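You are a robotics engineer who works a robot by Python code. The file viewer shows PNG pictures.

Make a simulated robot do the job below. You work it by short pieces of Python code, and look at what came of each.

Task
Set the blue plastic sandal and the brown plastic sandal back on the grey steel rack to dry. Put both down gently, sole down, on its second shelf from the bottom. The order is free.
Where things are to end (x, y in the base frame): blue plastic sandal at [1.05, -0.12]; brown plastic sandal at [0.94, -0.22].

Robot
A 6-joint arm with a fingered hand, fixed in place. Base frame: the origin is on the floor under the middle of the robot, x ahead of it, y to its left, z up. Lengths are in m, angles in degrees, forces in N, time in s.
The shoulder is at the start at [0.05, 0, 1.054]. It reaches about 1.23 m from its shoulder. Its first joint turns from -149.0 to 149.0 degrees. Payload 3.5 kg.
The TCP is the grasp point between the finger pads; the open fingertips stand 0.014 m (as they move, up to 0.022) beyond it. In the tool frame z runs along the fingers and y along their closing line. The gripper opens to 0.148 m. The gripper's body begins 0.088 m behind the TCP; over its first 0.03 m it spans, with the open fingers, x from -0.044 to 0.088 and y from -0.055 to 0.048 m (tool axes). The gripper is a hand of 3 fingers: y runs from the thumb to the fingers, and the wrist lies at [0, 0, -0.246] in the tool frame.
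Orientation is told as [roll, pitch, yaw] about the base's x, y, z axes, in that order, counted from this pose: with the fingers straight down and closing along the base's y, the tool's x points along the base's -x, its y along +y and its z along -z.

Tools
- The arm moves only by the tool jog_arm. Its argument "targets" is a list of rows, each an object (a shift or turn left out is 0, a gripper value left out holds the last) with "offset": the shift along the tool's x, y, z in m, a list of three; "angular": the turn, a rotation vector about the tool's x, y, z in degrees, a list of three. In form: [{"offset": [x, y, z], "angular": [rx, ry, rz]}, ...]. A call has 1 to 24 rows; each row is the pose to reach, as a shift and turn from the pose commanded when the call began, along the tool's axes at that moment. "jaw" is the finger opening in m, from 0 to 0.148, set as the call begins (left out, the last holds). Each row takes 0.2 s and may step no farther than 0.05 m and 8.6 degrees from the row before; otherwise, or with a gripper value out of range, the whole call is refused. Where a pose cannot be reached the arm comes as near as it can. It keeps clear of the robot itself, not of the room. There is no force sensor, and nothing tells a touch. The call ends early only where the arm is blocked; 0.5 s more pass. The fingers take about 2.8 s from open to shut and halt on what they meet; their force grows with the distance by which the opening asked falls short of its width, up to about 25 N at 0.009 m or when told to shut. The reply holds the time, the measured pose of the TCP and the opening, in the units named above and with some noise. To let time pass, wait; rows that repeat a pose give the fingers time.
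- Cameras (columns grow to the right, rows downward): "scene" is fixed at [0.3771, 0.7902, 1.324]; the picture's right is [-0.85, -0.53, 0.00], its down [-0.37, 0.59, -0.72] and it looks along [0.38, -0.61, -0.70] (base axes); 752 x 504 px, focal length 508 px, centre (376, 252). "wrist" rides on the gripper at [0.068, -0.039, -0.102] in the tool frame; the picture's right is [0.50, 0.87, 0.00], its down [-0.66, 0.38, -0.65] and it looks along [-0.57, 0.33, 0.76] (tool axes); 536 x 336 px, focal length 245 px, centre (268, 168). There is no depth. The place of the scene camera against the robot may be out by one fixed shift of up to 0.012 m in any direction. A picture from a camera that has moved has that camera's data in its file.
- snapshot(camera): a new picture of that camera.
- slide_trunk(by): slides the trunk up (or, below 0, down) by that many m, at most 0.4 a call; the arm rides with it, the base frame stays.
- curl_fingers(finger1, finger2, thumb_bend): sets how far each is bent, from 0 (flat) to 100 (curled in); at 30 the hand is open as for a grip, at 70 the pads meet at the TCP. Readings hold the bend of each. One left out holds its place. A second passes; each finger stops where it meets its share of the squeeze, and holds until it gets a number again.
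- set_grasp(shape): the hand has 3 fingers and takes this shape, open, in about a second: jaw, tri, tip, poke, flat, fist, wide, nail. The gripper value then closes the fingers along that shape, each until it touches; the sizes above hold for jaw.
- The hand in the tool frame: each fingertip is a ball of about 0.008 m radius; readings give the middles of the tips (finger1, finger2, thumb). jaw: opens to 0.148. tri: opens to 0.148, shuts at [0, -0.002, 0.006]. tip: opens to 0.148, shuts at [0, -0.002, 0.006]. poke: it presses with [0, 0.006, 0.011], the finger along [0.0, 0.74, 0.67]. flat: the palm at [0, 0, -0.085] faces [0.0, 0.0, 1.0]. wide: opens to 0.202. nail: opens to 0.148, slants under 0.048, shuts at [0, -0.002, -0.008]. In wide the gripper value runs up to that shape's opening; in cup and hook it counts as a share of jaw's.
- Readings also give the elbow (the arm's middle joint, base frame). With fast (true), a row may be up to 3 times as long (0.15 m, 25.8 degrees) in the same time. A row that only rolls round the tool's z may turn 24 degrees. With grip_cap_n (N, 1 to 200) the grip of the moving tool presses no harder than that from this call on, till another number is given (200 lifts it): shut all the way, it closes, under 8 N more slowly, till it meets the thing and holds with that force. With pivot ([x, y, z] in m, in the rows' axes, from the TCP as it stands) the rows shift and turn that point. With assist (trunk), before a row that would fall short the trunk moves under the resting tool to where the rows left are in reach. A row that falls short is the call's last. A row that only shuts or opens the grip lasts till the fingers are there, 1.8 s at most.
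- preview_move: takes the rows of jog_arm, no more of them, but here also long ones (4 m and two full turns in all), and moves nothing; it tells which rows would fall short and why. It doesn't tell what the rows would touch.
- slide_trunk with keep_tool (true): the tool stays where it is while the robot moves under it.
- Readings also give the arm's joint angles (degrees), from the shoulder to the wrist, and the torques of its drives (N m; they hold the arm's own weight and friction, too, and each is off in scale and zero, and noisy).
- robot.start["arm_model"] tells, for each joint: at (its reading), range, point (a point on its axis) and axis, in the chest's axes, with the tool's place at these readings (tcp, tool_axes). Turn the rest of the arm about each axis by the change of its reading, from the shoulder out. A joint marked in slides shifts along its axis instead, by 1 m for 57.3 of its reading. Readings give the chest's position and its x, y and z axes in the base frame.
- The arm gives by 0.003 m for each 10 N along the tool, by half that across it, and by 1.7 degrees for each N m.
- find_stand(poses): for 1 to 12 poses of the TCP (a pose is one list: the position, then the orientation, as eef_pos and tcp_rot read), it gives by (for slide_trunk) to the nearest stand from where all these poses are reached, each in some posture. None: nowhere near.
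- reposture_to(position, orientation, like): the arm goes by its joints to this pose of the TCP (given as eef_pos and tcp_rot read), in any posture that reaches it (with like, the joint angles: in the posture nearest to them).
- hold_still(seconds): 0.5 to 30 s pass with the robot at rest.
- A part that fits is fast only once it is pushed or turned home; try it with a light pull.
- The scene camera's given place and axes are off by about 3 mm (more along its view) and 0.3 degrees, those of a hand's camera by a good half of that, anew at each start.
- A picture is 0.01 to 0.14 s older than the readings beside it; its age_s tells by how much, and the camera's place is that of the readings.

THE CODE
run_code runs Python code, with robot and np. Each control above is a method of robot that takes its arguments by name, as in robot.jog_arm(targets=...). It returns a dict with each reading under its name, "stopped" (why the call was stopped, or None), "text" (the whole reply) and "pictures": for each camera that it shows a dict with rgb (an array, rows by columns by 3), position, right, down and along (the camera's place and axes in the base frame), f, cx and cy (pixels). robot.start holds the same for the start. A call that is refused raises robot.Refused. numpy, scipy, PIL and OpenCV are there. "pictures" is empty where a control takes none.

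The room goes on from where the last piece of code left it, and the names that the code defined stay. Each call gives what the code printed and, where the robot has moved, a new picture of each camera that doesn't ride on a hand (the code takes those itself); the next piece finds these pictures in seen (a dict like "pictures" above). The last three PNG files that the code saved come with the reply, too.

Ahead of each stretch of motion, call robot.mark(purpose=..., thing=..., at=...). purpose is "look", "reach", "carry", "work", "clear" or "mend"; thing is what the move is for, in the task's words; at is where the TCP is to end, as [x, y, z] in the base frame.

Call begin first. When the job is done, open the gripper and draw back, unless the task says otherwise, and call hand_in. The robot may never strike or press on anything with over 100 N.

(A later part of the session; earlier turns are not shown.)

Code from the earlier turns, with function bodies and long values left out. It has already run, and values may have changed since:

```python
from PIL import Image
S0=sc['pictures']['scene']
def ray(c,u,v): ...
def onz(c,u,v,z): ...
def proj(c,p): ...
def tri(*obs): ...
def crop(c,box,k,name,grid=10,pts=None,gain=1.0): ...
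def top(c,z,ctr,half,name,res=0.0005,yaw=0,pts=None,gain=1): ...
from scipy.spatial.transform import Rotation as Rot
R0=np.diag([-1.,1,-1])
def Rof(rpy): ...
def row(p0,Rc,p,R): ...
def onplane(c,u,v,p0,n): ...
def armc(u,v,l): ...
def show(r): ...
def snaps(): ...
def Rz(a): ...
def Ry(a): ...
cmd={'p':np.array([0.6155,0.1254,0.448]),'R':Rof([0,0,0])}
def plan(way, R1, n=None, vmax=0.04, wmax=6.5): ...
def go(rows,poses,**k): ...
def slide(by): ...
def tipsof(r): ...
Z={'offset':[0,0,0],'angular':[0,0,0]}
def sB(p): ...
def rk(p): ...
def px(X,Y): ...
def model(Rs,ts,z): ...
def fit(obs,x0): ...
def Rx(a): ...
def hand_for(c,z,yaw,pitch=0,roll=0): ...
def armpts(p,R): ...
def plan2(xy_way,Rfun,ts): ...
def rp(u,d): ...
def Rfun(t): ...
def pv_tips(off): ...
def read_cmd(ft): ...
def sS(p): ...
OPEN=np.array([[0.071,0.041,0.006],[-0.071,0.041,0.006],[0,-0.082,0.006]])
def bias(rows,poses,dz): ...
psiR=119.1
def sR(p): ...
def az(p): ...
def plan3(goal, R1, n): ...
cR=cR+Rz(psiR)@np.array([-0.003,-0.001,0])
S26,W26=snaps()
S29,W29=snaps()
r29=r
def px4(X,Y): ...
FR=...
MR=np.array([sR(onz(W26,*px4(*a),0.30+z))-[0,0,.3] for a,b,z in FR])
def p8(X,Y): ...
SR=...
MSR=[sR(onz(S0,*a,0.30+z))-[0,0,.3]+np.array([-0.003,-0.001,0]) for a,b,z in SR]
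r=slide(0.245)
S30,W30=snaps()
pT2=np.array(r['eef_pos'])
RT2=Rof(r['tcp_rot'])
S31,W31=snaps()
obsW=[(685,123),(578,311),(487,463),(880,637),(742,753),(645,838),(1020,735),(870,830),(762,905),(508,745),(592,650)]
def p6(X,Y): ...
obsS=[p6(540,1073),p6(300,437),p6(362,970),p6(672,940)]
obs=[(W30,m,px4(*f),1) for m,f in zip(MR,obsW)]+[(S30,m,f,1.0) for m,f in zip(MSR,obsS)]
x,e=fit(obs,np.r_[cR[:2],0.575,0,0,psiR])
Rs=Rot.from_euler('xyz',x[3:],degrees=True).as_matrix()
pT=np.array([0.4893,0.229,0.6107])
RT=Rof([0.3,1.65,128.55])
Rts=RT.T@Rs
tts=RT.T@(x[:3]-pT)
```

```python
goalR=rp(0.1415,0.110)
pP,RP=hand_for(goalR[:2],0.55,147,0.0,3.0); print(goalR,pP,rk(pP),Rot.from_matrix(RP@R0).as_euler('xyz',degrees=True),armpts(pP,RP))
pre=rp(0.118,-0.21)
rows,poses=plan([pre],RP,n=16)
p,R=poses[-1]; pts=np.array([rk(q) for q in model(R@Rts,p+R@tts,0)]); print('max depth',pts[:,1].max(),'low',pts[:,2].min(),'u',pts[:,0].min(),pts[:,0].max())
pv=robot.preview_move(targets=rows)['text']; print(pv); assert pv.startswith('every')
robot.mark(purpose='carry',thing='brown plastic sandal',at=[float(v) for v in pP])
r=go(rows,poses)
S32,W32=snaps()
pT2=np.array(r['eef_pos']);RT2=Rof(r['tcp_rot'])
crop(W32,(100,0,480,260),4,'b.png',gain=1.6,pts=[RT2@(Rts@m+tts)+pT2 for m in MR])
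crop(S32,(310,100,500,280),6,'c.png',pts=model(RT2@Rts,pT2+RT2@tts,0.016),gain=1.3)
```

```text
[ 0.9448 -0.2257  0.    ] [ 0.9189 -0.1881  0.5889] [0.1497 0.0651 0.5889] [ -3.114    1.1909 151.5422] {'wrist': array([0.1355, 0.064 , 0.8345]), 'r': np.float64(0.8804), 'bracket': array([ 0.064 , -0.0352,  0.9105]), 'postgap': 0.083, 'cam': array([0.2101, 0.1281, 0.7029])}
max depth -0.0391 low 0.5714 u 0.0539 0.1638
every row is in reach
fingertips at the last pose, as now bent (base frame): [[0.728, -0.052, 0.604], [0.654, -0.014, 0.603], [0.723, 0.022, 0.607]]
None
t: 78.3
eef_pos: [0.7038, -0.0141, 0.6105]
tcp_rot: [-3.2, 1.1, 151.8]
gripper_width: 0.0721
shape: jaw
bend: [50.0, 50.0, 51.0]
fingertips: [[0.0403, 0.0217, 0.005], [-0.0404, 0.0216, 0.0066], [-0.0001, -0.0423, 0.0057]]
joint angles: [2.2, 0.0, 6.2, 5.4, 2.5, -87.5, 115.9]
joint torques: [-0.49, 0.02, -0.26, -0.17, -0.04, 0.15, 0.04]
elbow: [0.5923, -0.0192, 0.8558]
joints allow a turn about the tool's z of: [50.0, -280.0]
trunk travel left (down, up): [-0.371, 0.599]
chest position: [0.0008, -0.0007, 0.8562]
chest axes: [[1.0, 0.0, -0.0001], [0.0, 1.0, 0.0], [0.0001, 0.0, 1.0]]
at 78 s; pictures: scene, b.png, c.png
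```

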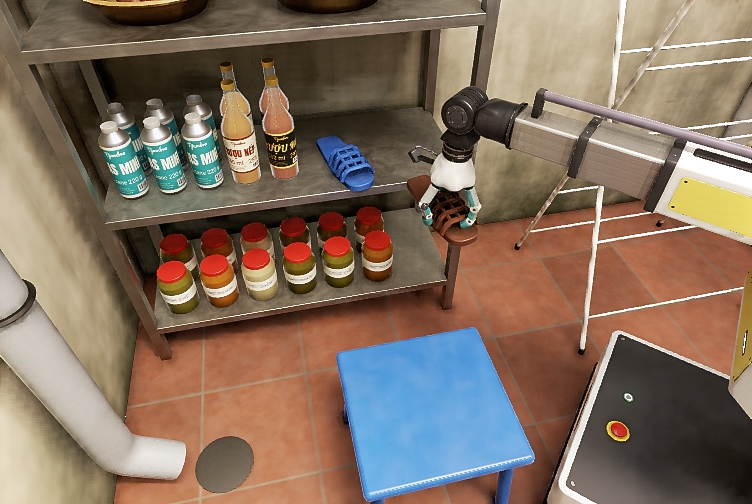

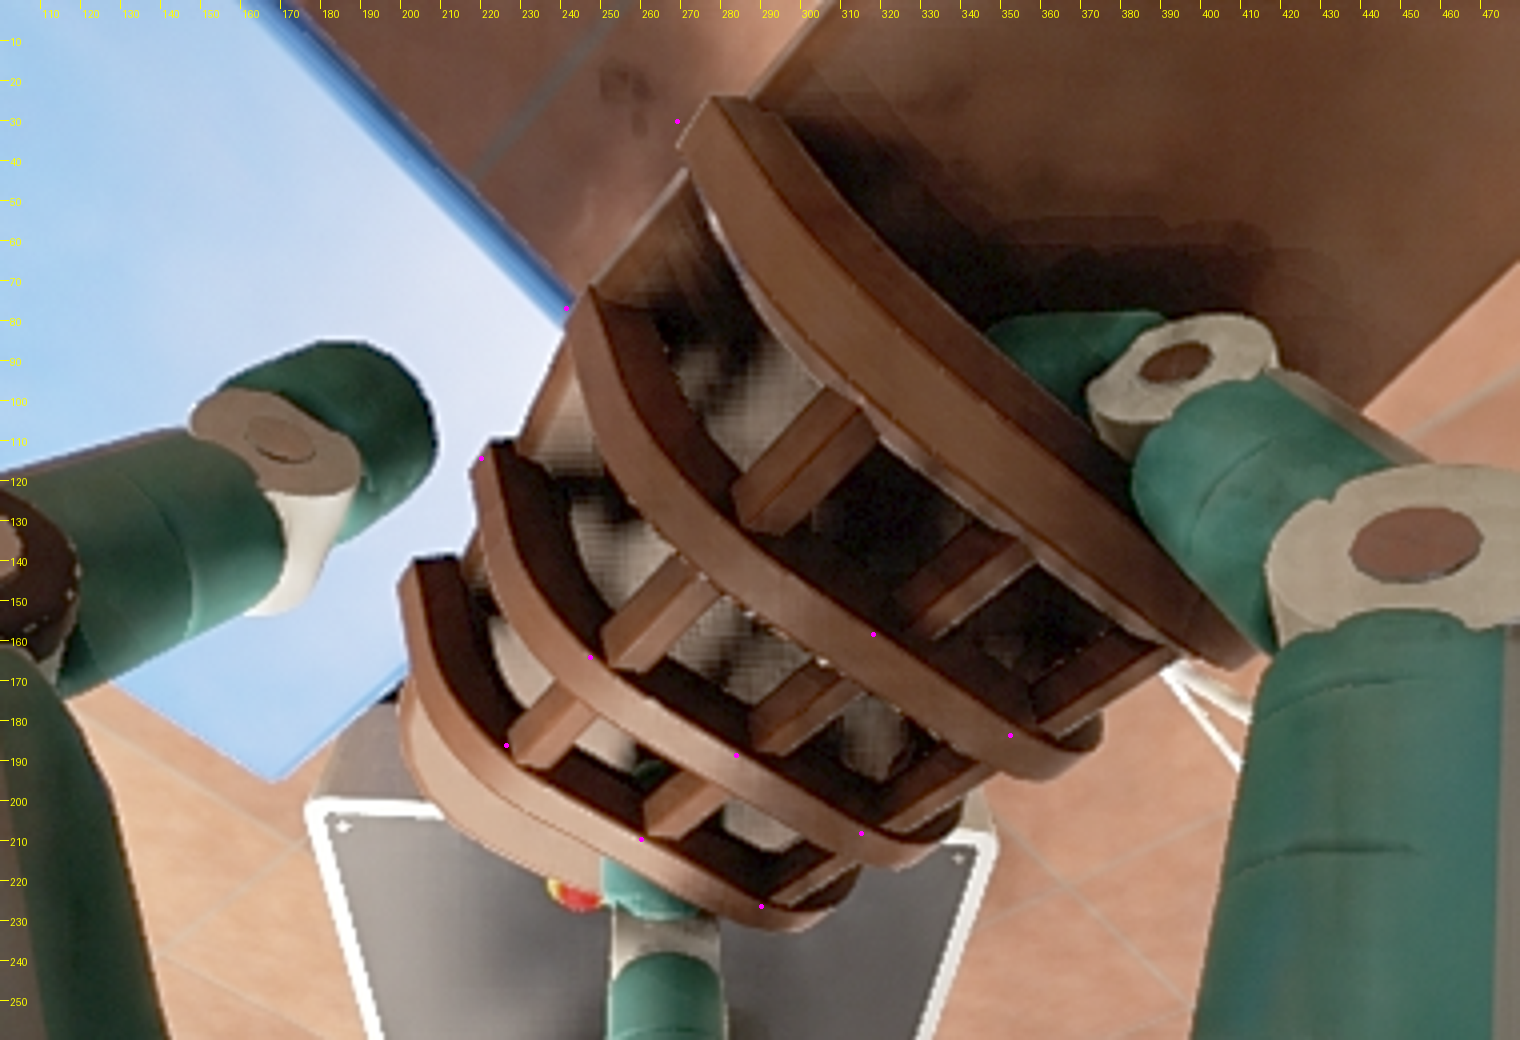

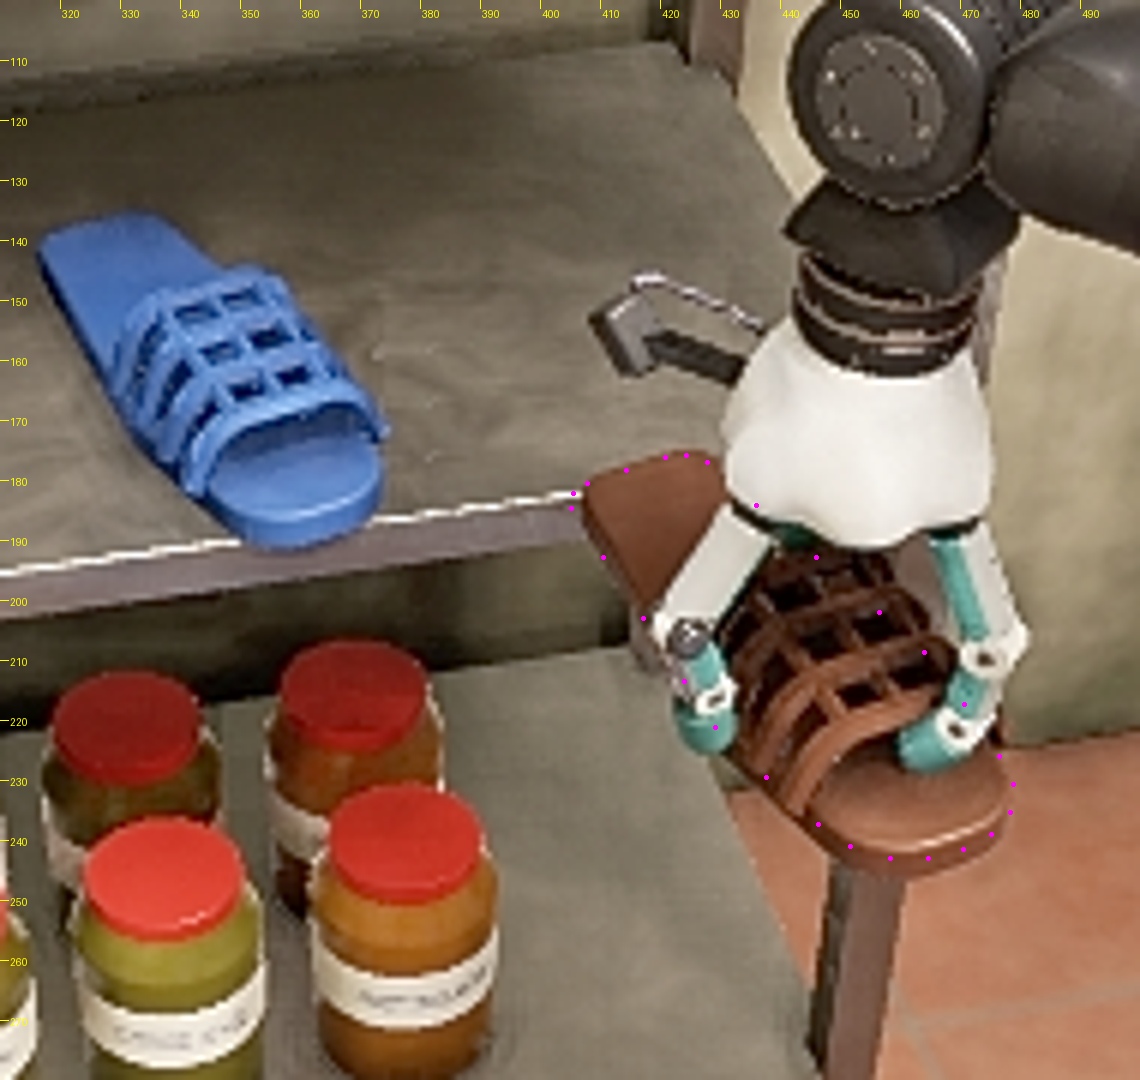

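```python
obsW=[(712,97),(592,287),(490,441),(903,630),(750,748),(645,832),(1030,728),(880,826),(765,900),(508,738),(603,640)]
obs=[(W32,m,px4(*f),1) for m,f in zip(MR,obsW)]+[(S32,np.array([-0.1215,-0.026,0.0155]),(310+584/6,100+490/6),2),(S32,np.array([0.1235,0,0.0155]),(310+940/6,100+846/6),1)]
x,e=fit(obs,np.r_[(pT2+RT2@tts),3,0,147]); print(x,e)
Rs=Rot.from_euler('xyz',x[3:],degrees=True).as_matrix()
pT=cmd['p']+[0,0,0.0003]; RT=RT2
print(pT,pT2,'tips',[Rs.T@(pT+RT@np.array(t)-x[:3]) for t in r['fingertips']],'lowest',min(p[2] for p in model(Rs,x[:3],0)))
Rts=RT.T@Rs; tts=RT.T@(x[:3]-pT)
R1=Rz(147-x[5])@cmd['R']; pP=np.r_[goalR[:2],0]-R1@tts; pP[2]=cmd['p'][2]
print(pP,armpts(pP,R1))
rows,poses=plan([pP],R1,n=13)
for p,R in poses[::3]:
    pts=np.array([rk(q) for q in model(R@Rts,p+R@tts,0)]); print('u',pts[:,0].min(),pts[:,0].max(),'d',pts[:,1].min(),pts[:,1].max(),'low',pts[:,2].min(),'post',armpts(p,R)['postgap'])
assert min(p[2] for p in model(Rs,x[:3],0))>0.562
pv=robot.preview_move(targets=rows)['text']; print(pv); assert pv.startswith('every')
r=go(rows,poses)
S33,W33=snaps()
pT2=np.array(r['eef_pos']);RT2=Rof(r['tcp_rot'])
print('centre',pT2+RT2@tts,'lowest',min(p[2] for p in model(RT2@Rts,pT2+RT2@tts,0)))
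crop(W33,(100,0,480,260),4,'b.png',gain=1.8,pts=[RT2@(Rts@m+tts)+pT2 for m in MR])
crop(S33,(310,10,500,210),6,'c.png',pts=model(RT2@Rts,pT2+RT2@tts,0.016),gain=1.3)
```

```text
[  0.731   -0.0539   0.5737   1.5824  -1.0406 144.8036] [-0.1  0.1 -1.4 -0.1 -0.1 -0.4 -0.2 -1.2  0.4 -0.3  0.3  0.1  0.3  0.4
 -1.8  0.4 -0.4  0.3  0.8 -0.9  1.   1.   0.4 -0.2  1.5 -0.6]
[ 0.7019 -0.0161  0.6106] [ 0.7038 -0.0141  0.6105] tips [array([0.0034, 0.0031, 0.0313]), array([0.0834, 0.0126, 0.0264]), array([ 0.0514, -0.0554,  0.0341])] lowest 0.5708122693544962
[ 0.9145 -0.1889  0.6103] {'wrist': array([0.1318, 0.0619, 0.8559]), 'r': np.float64(0.8768), 'bracket': array([ 0.0605, -0.0374,  0.9319]), 'postgap': 0.081, 'cam': array([0.2089, 0.1232, 0.7243])}
u 0.0596 0.1615 d -0.2822 -0.0325 low 0.5708 post 0.219
u 0.065 0.1684 d -0.2272 0.0224 low 0.5708 post 0.184
u 0.0742 0.1801 d -0.1331 0.1163 low 0.5708 post 0.133
u 0.0826 0.1908 d -0.0474 0.2018 low 0.5708 post 0.095
u 0.086 0.195 d -0.0131 0.236 low 0.5708 post 0.081
every row is in reach
fingertips at the last pose, as now bent (base frame): [[0.942, -0.225, 0.605], [0.87, -0.189, 0.603], [0.934, -0.15, 0.607]]
None
t: 81.4
eef_pos: [0.915, -0.1867, 0.6101]
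tcp_rot: [-3.1, 1.1, 153.7]
gripper_width: 0.0725
shape: jaw
bend: [50.0, 49.0, 51.0]
fingertips: [[0.0398, 0.0228, 0.0056], [-0.0392, 0.0243, 0.0055], [-0.0001, -0.0423, 0.0057]]
joint angles: [13.0, 0.0, 12.9, 12.2, 2.8, -88.3, 103.2]
joint torques: [-0.28, 0.02, -0.29, -0.19, 0.01, 0.19, 0.01]
elbow: [0.8082, -0.1757, 0.8538]
joints allow a turn about the tool's z of: [70.0, -270.0]
trunk travel left (down, up): [-0.371, 0.599]
chest position: [0.0008, -0.0007, 0.8562]
chest axes: [[1.0, 0.0, -0.0002], [0.0, 1.0, 0.0], [0.0002, 0.0, 1.0]]
centre [ 0.9453 -0.2236  0.5733] lowest 0.5703392290892914
at 81 s; pictures: scene, b.png, c.png
```

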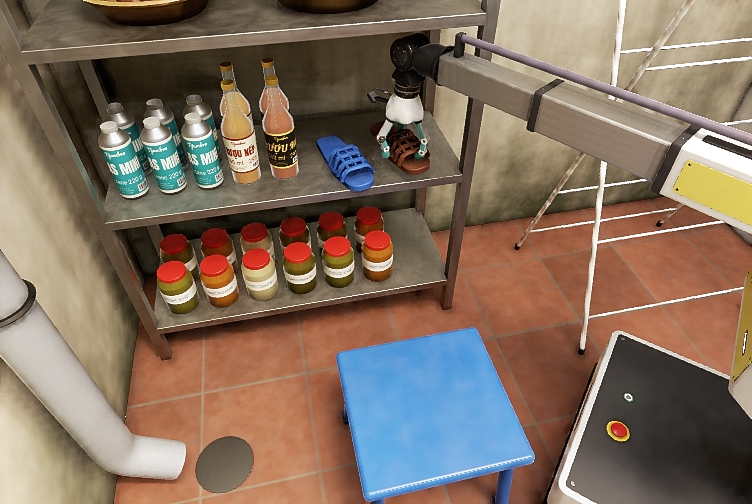

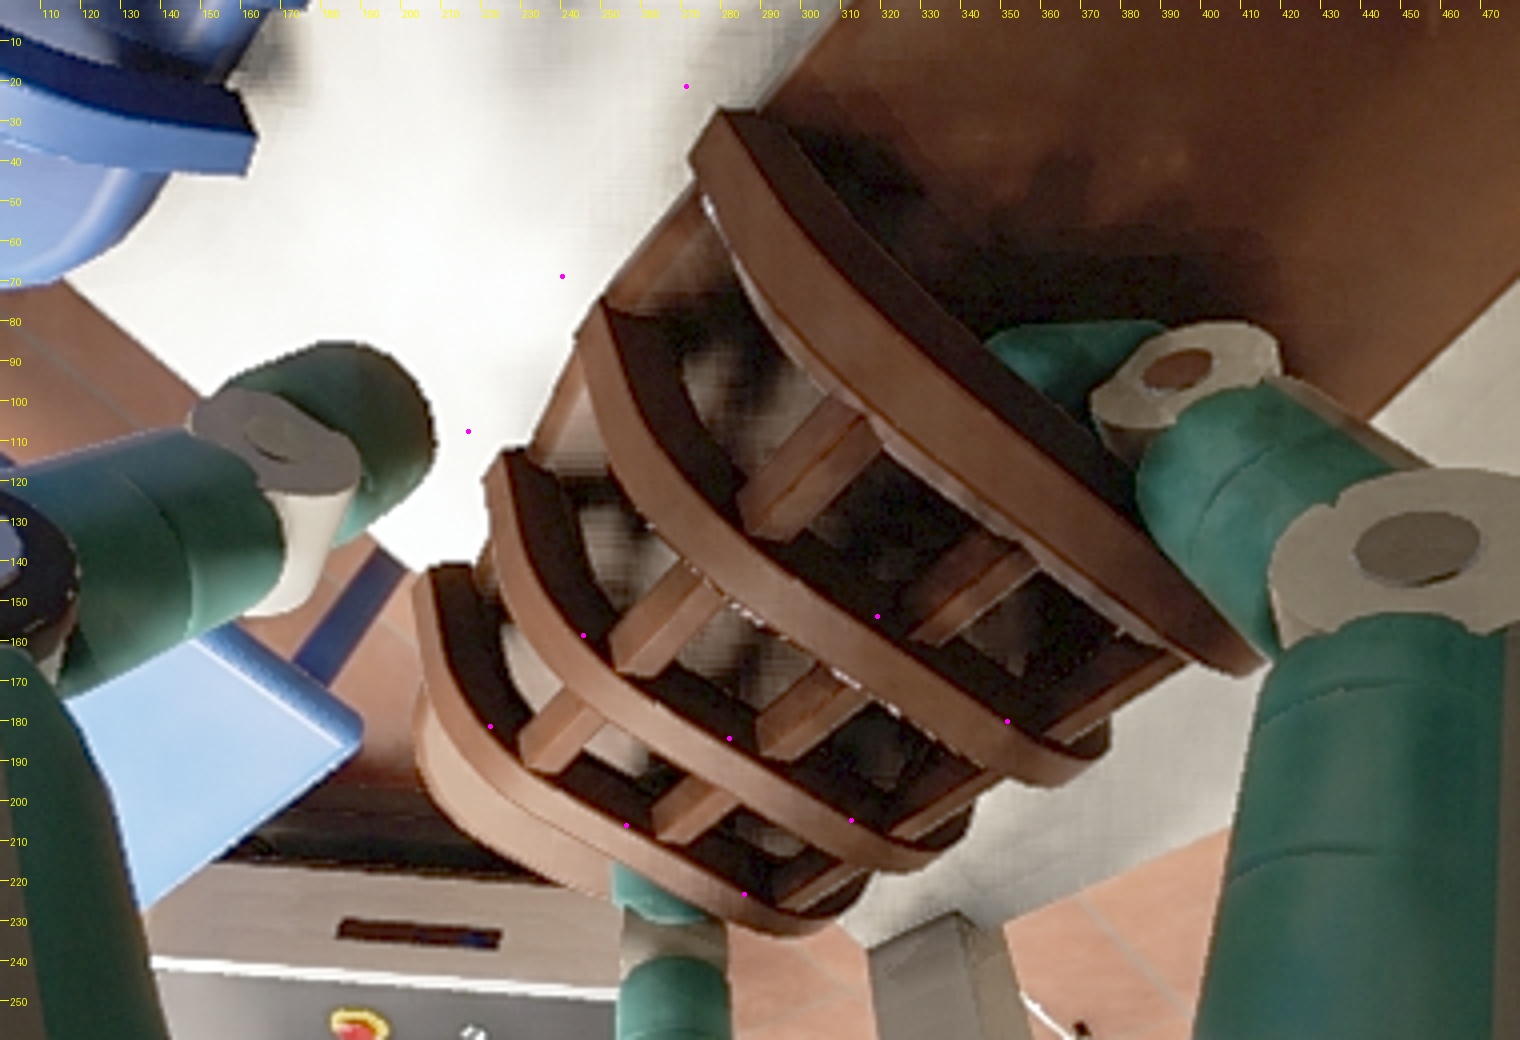

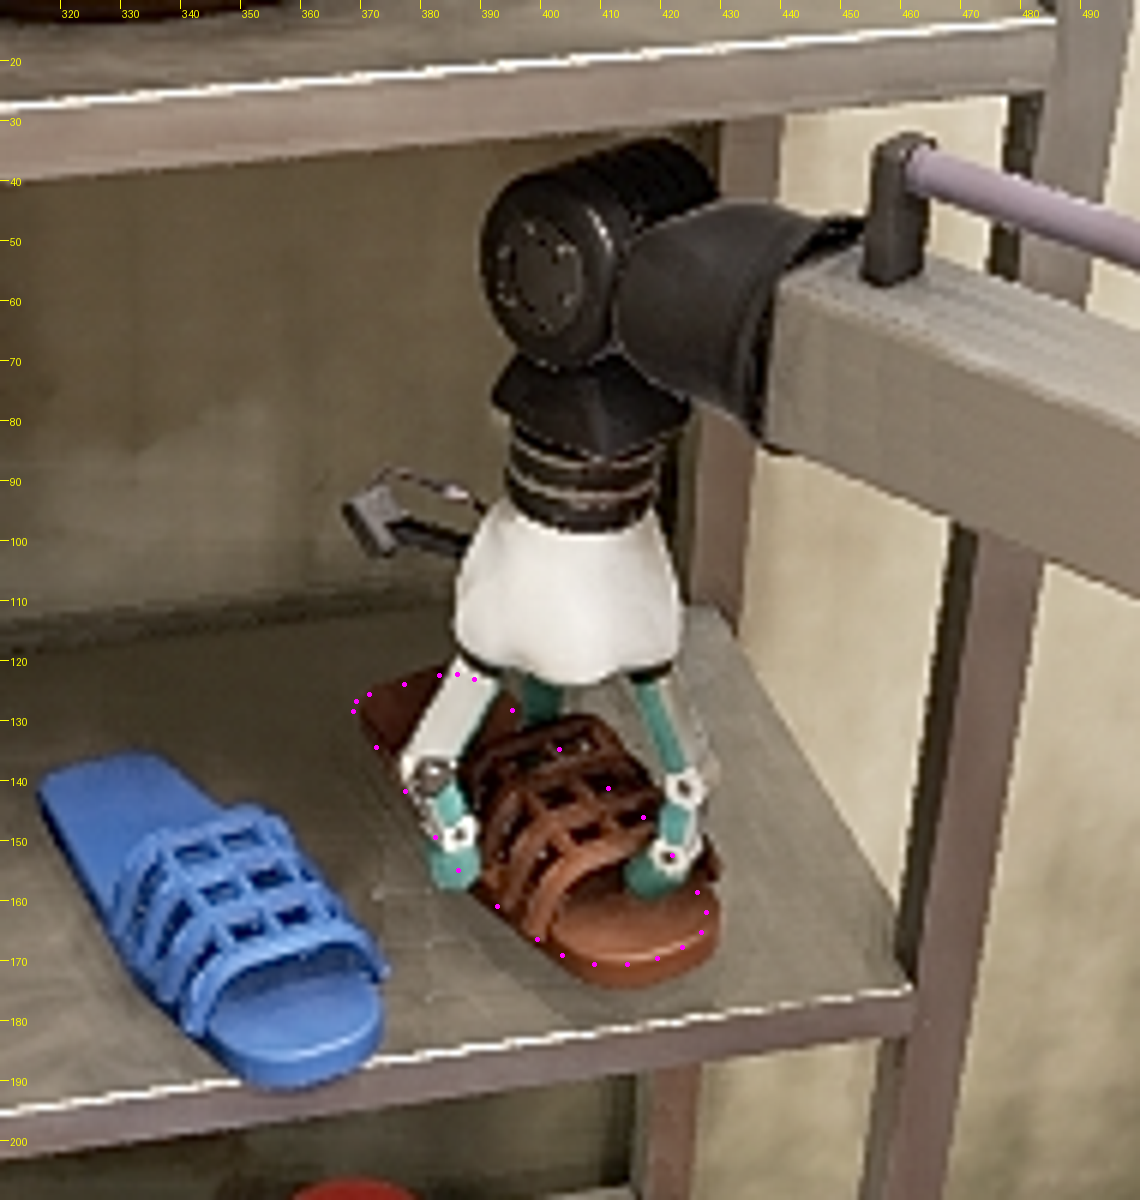

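```python
r=slide(-0.022)
S34,W34=snaps()
print([rk(t) for t in tipsof(r)])
Rt=Rof(r['tcp_rot']); pt=np.array(r['eef_pos'])
print('tips when opened',[rk(pt+Rt@(t*[.854,.854,1])) for t in OPEN])
crop(W34,(100,0,480,260),4,'b.png',gain=1.8)
crop(S34,(340,90,470,200),9,'c.png',pts=model(Rz(147),goalR+[0,0,.55],0.016),gain=1.4)
```

```text
None
t: 82.5
eef_pos: [0.9152, -0.1881, 0.5888]
tcp_rot: [-3.1, 1.1, 153.7]
gripper_width: 0.0725
shape: jaw
bend: [50.0, 49.0, 51.0]
fingertips: [[0.0398, 0.0228, 0.0056], [-0.0392, 0.0243, 0.0055], [-0.0001, -0.0423, 0.0057]]
joint angles: [13.0, 0.0, 12.9, 12.2, 2.8, -88.2, 103.2]
joint torques: [-0.19, 0.02, 0.09, 0.21, 0.03, 0.08, 0.01]
elbow: [0.807, -0.1729, 0.8336]
trunk travel left (down, up): [-0.349, 0.621]
chest position: [0.0003, -0.0002, 0.8338]
chest axes: [[1.0, 0.0, -0.0002], [0.0, 1.0, 0.0], [0.0002, 0.0, 1.0]]
[array([0.1387, 0.1075, 0.5827]), array([0.1119, 0.0331, 0.5812]), array([0.1874, 0.0488, 0.5854])]
tips when opened [array([0.1338, 0.1311, 0.5821]), array([0.095 , 0.0163, 0.5798]), array([0.2137, 0.04  , 0.5866])]
at 82 s; pictures: scene, b.png, c.png
```

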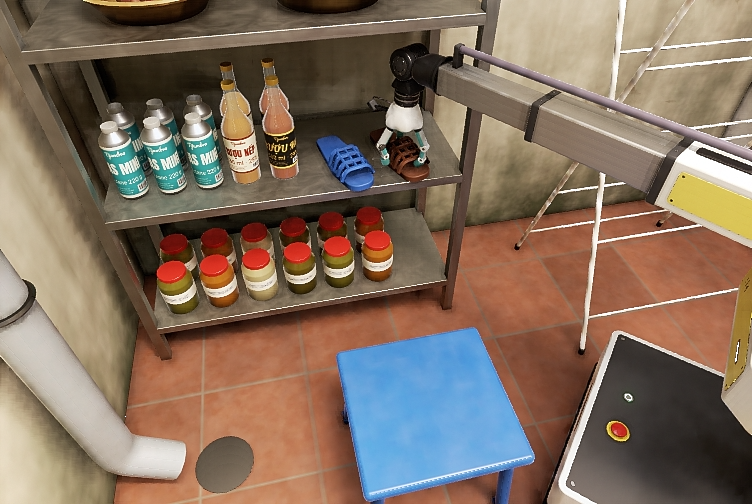

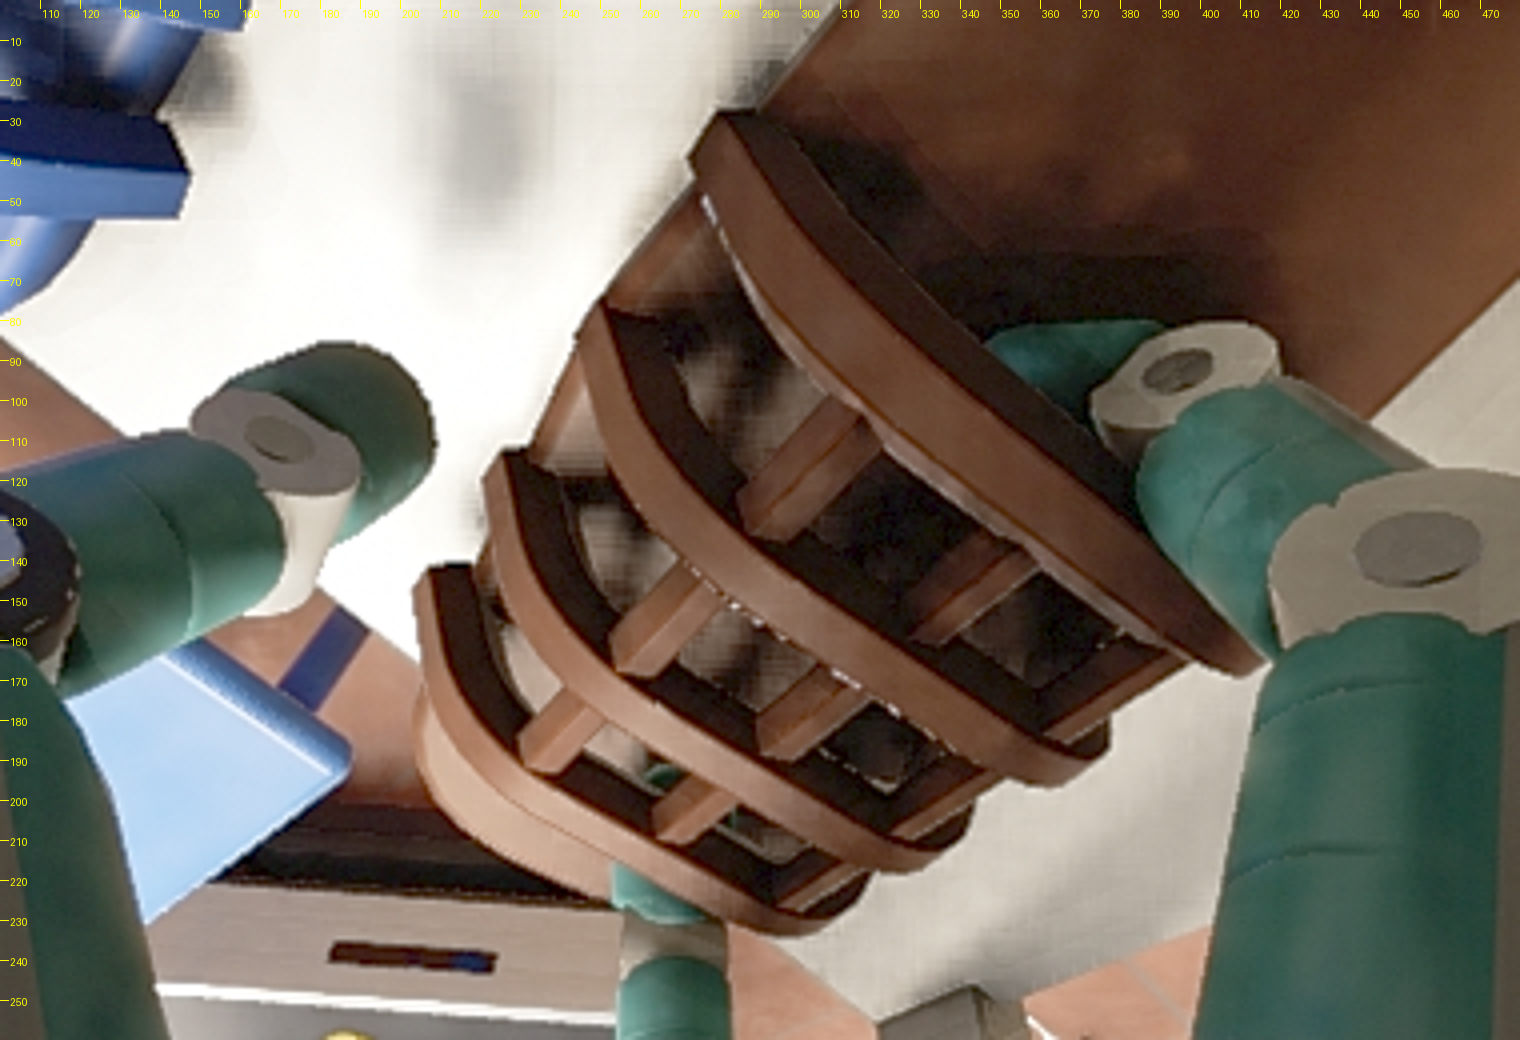

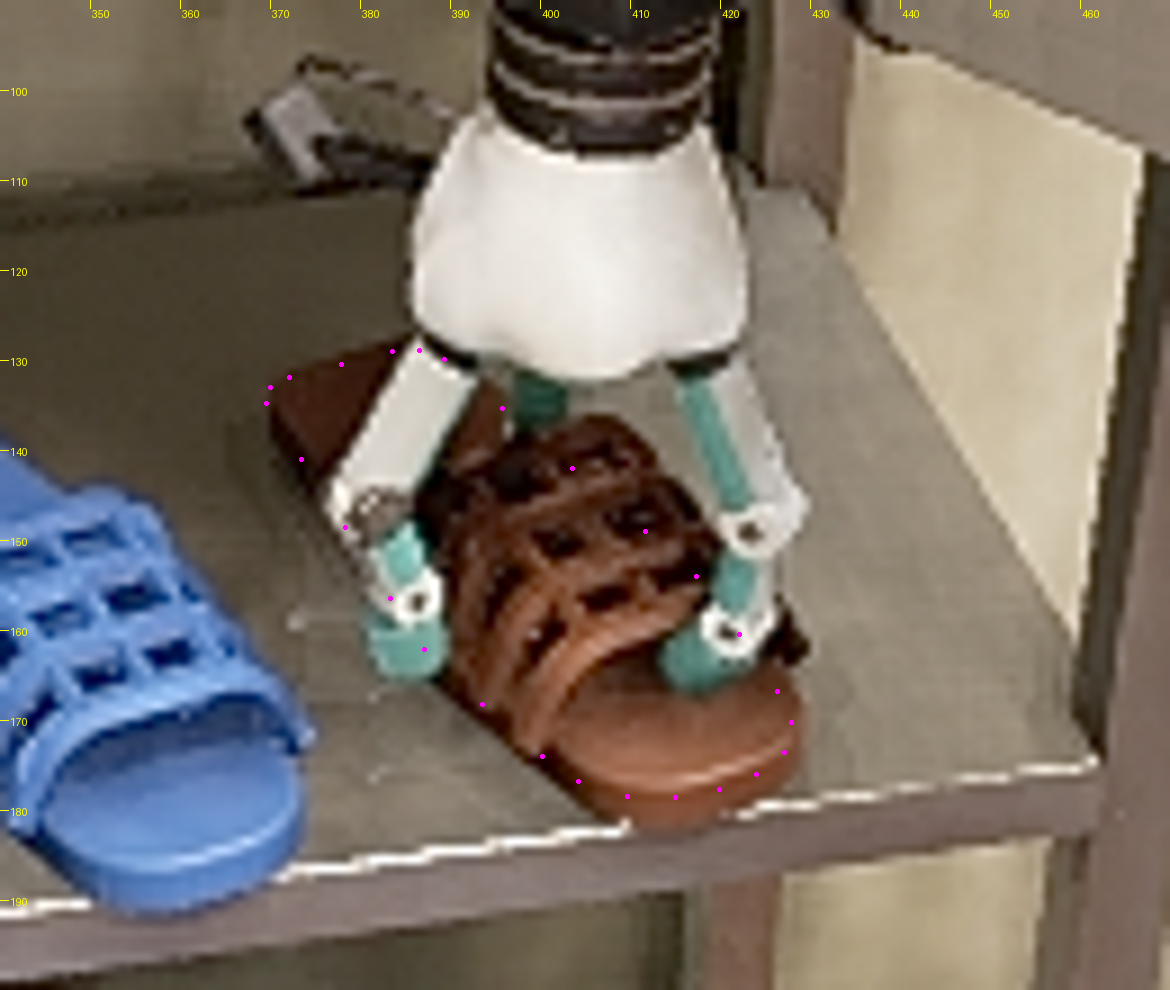

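```python
robot.mark(purpose='clear',thing='brown plastic sandal',at=[0.70,0.03,0.625])
r=robot.jog_arm(targets=[Z],jaw=0.124); print(r['stopped']); show(r)
S35,W35=snaps()
print([rk(t) for t in tipsof(r)])
crop(W35,(60,0,500,280),3,'b.png',gain=1.8)
ims=[top(c,0.566,goalR[:2],0.2,None,res=0.0004,yaw=-45,pts=tipsof(r)+model(Rz(147),goalR,0),gain=1.6).crop((100,50,900,950)) for c in (S35,W35)]
im=Image.new('RGB',(1600,900))
for i,a in enumerate(ims): im.paste(a,(800*i,0))
im.save('c.png')
```

```text
None
t: 84.8
eef_pos: [0.9151, -0.1879, 0.5889]
tcp_rot: [-3.1, 1.2, 153.7]
gripper_width: 0.1222
shape: jaw
bend: [37.0, 37.0, 37.0]
fingertips: [[0.0601, 0.0354, 0.006], [-0.0597, 0.035, 0.0062], [0.0, -0.0697, 0.0056]]
joint angles: [13.0, 0.0, 12.9, 12.2, 2.7, -88.1, 103.3]
joint torques: [-0.15, 0.02, -0.13, 0.21, 0.07, 0.05, 0.0]
elbow: [0.807, -0.1729, 0.8336]
joints allow a turn about the tool's z of: [70.0, -270.0]
trunk travel left (down, up): [-0.349, 0.621]
chest position: [0.0002, -0.0002, 0.8338]
chest axes: [[1.0, 0.0, 0.0], [0.0, 1.0, 0.0], [0.0, 0.0, 1.0]]
[array([0.1334, 0.1305, 0.5823]), array([0.0954, 0.0169, 0.5796]), array([0.2134, 0.0399, 0.5871])]
at 85 s; pictures: scene, b.png, c.png
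```

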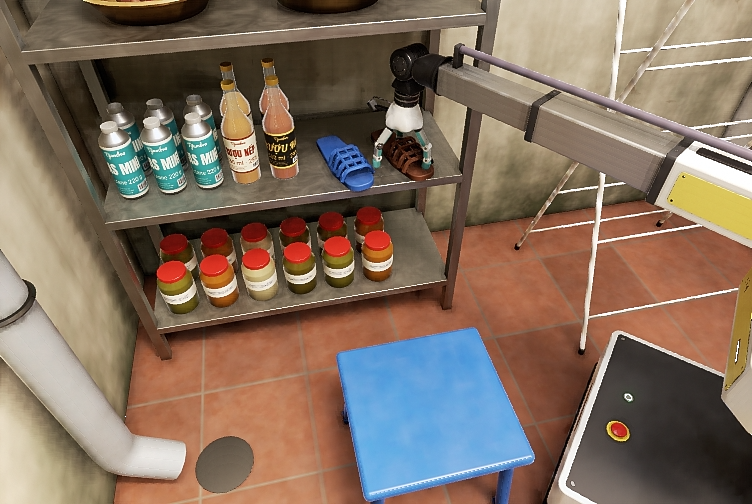

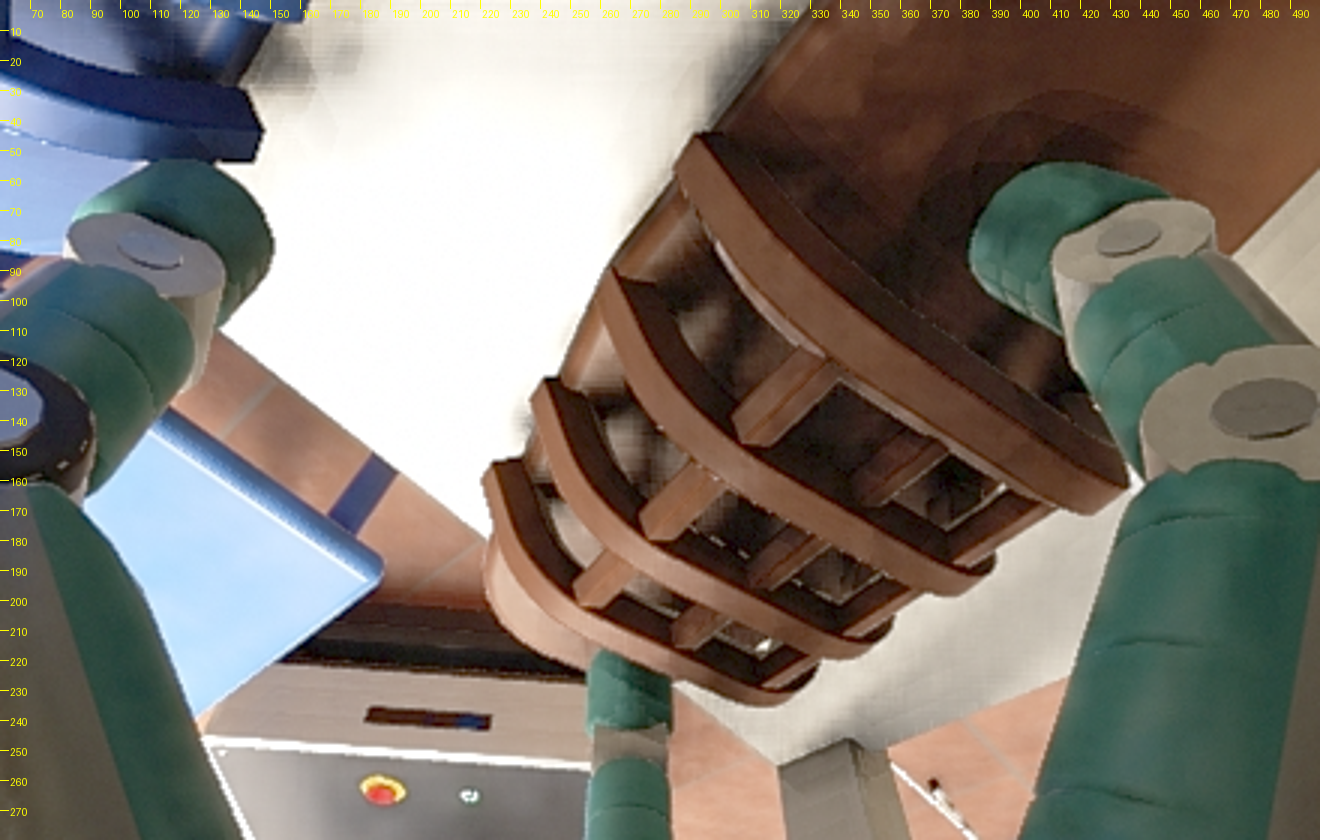

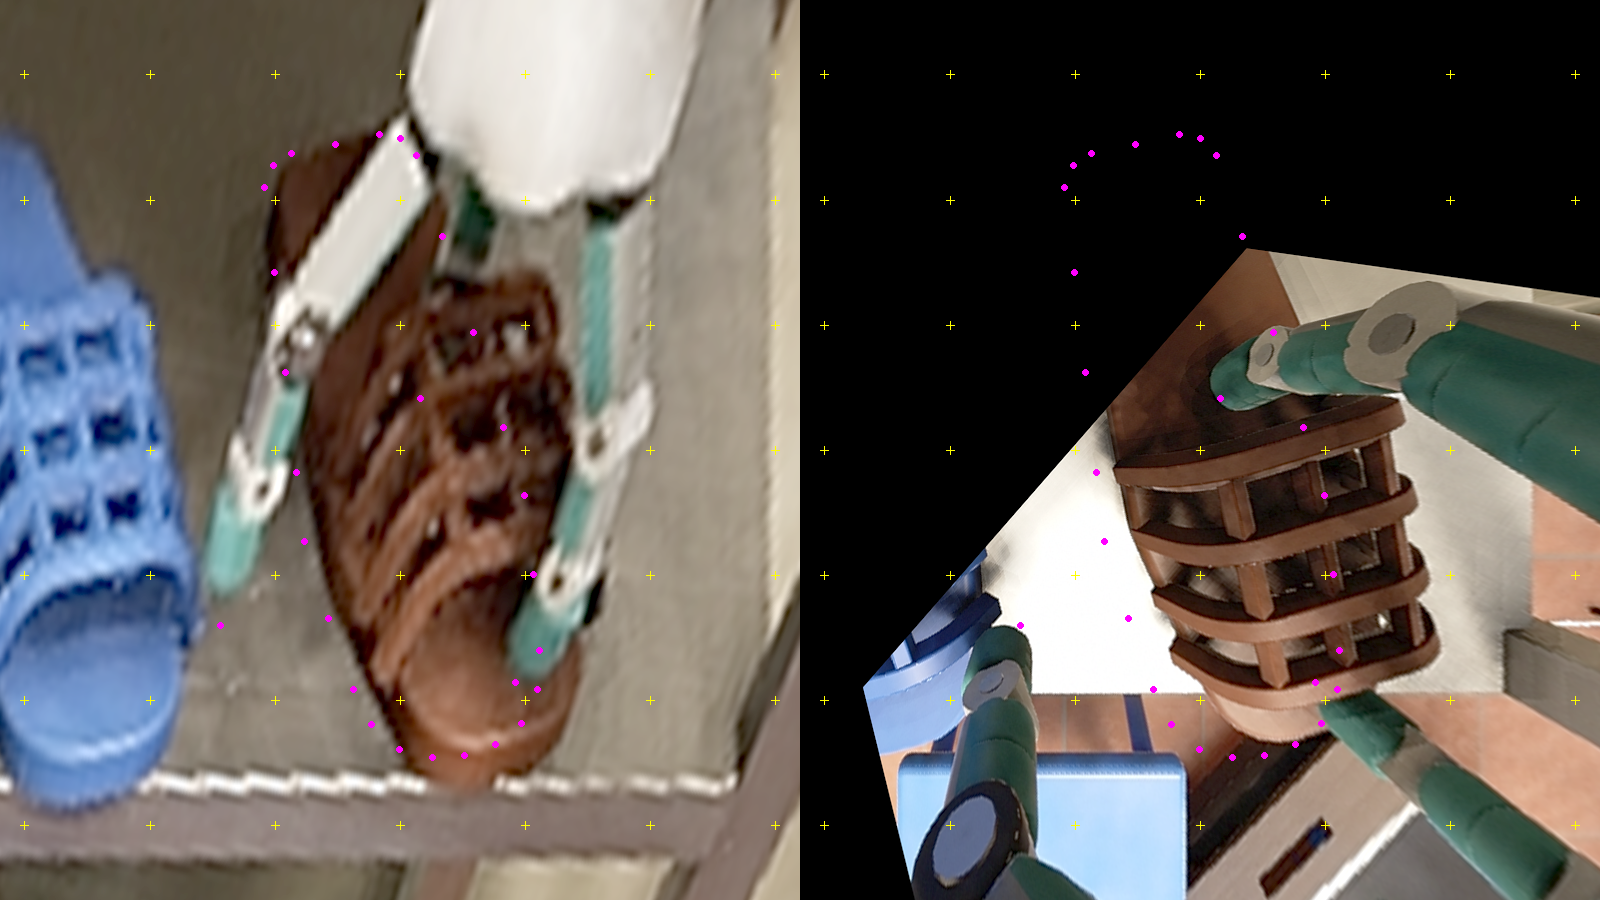

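```python
def px3(X,Y): return (60+X/3,Y/3)
obsW=[(697,133),(612,267),(543,380),(855,497),(748,580),(672,643),(945,565),(845,637),(765,687),(572,585),(638,517)]
obs=[(W35,m,px3(*f),1) for m,f in zip(MR,obsW)]
x,e=fit(obs,np.r_[goalR[:2],0.55,0,0,147]); print(x,e,rk(x[:3]))
Rs=Rot.from_euler('xyz',x[3:],degrees=True).as_matrix()
print('tips',[Rs.T@(t-x[:3]) for t in tipsof(r)],'off target',np.linalg.norm(x[:2]-[.94,-.22]))
crop(S35,(340,90,470,200),9,'c.png',pts=model(Rz(x[5]),np.r_[x[:2],.55],0.016),gain=1.6)
```

```text
[  0.9395  -0.2367   0.5497   1.2355  -0.6004 151.0269] [-0.7 -0.1 -0.3  0.1  1.1 -1.5 -0.4  0.1 -0.2  1.4  0.2  0.8  1.6 -0.6
 -2.8 -0.6 -2.2  0.5  0.8 -0.7  1.3  0.8] [0.13   0.114  0.5497]
tips [array([-0.0165,  0.002 ,  0.0327]), array([0.1032, 0.0071, 0.0287]), array([ 0.0486, -0.0999,  0.0391])] off target 0.016717518635416057
at 85 s; pictures: c.png
```

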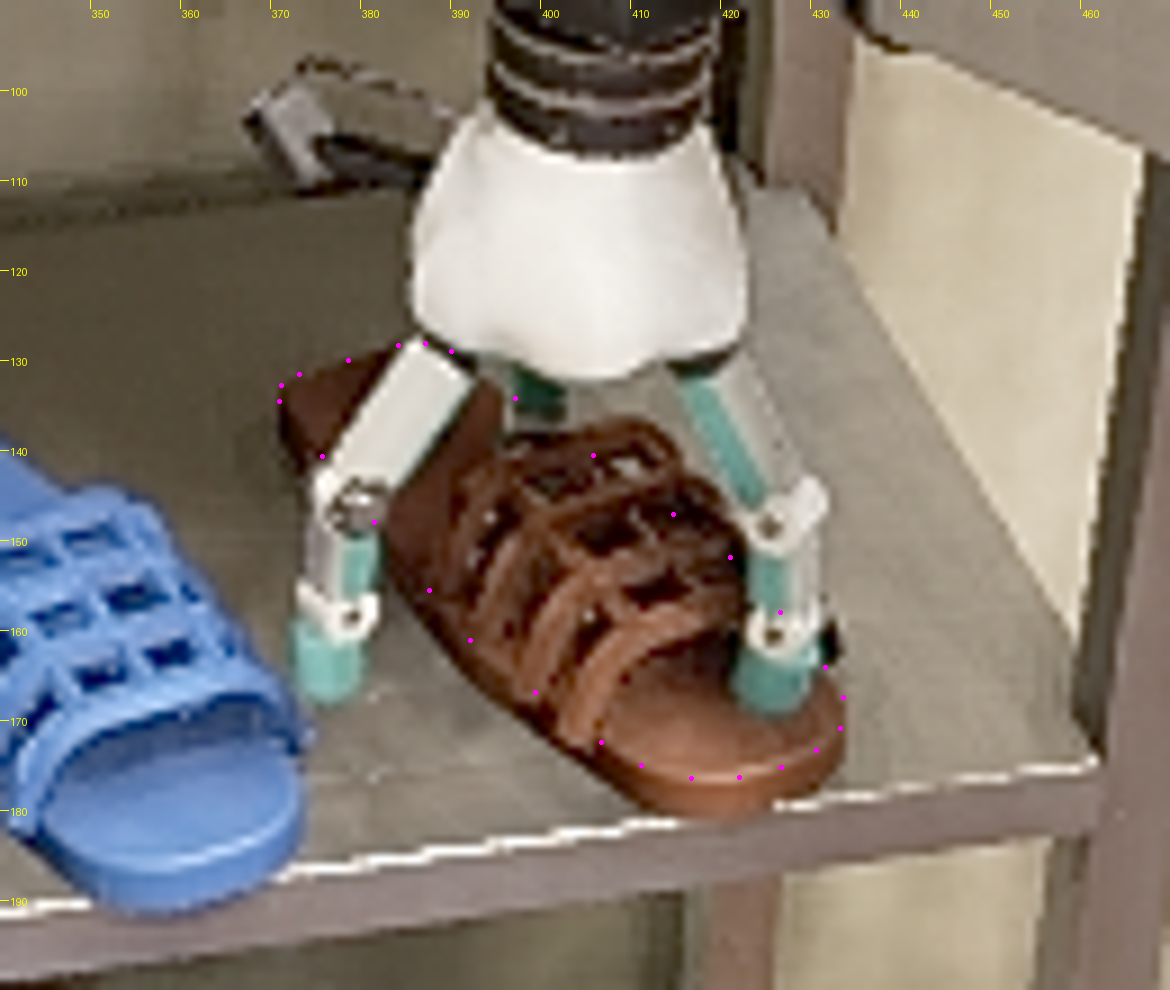

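```python
end=rp(0.17,-0.24)
robot.mark(purpose='clear',thing='brown plastic sandal',at=[float(end[0]),float(end[1]),0.628])
r=slide(0.04)
S36,W36=snaps()
rows,poses=plan([end],cmd['R'],n=12)
pv=robot.preview_move(targets=rows)['text']; print(pv)
print([rk(t) for t in tipsof(r)])
if pv.startswith('every') and not r['stopped'] and r['eef_pos'][2]>0.626:
    r=go(rows,poses,jaw=0.148)
S37,W37=snaps()
crop(S37,(260,60,480,215),6,'b.png',gain=1.4)
top(S37,0.566,rp(0.215,0.11)[:2],0.22,'c.png',res=0.0004,yaw=-45,pts=[(1.05,-.12),(.94,-.22)],gain=1.5)
crop(W36,(0,0,536,336),2,'a.png',gain=1.6,grid=0)
```

```text
None
t: 85.8
eef_pos: [0.9143, -0.1877, 0.6281]
tcp_rot: [-3.1, 1.2, 153.7]
gripper_width: 0.122
shape: jaw
bend: [37.0, 37.0, 37.0]
fingertips: [[0.0601, 0.0354, 0.006], [-0.0597, 0.035, 0.0062], [0.0, -0.0697, 0.0056]]
joint angles: [13.0, 0.0, 12.9, 12.2, 2.7, -88.2, 103.3]
joint torques: [-0.04, 0.02, 0.09, -0.17, 0.07, 0.07, 0.01]
elbow: [0.8096, -0.1726, 0.8734]
trunk travel left (down, up): [-0.389, 0.581]
chest position: [0.0001, -0.0004, 0.8747]
chest axes: [[1.0, 0.0, 0.0], [0.0, 1.0, 0.0], [0.0, 0.0, 1.0]]
every row is in reach
fingertips at the last pose, as now bent (base frame): [[0.757, -0.014, 0.622], [0.649, 0.039, 0.62], [0.749, 0.106, 0.627]]
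[array([0.1329, 0.1298, 0.6215]), array([0.0949, 0.0162, 0.6188]), array([0.213 , 0.0391, 0.6263])]
None
t: 88.5
eef_pos: [0.7197, 0.0411, 0.6284]
tcp_rot: [-3.0, 1.3, 153.7]
gripper_width: 0.1476
shape: jaw
bend: [30.0, 30.0, 30.0]
fingertips: [[0.0719, 0.0409, 0.0054], [-0.0709, 0.042, 0.0058], [-0.0006, -0.0827, 0.006]]
joint angles: [-2.9, 0.0, 6.6, 5.9, 2.0, -87.4, 119.1]
joint torques: [0.52, 0.02, 0.46, 0.51, 0.15, 0.0, -0.04]
elbow: [0.6069, 0.03, 0.8738]
joints allow a turn about the tool's z of: [50.0, -290.0]
trunk travel left (down, up): [-0.389, 0.581]
chest position: [0.0001, -0.0003, 0.8738]
chest axes: [[1.0, 0.0, 0.0], [0.0, 1.0, -0.0001], [0.0, 0.0001, 1.0]]
at 88 s; pictures: scene, b.png, c.png, a.png
```

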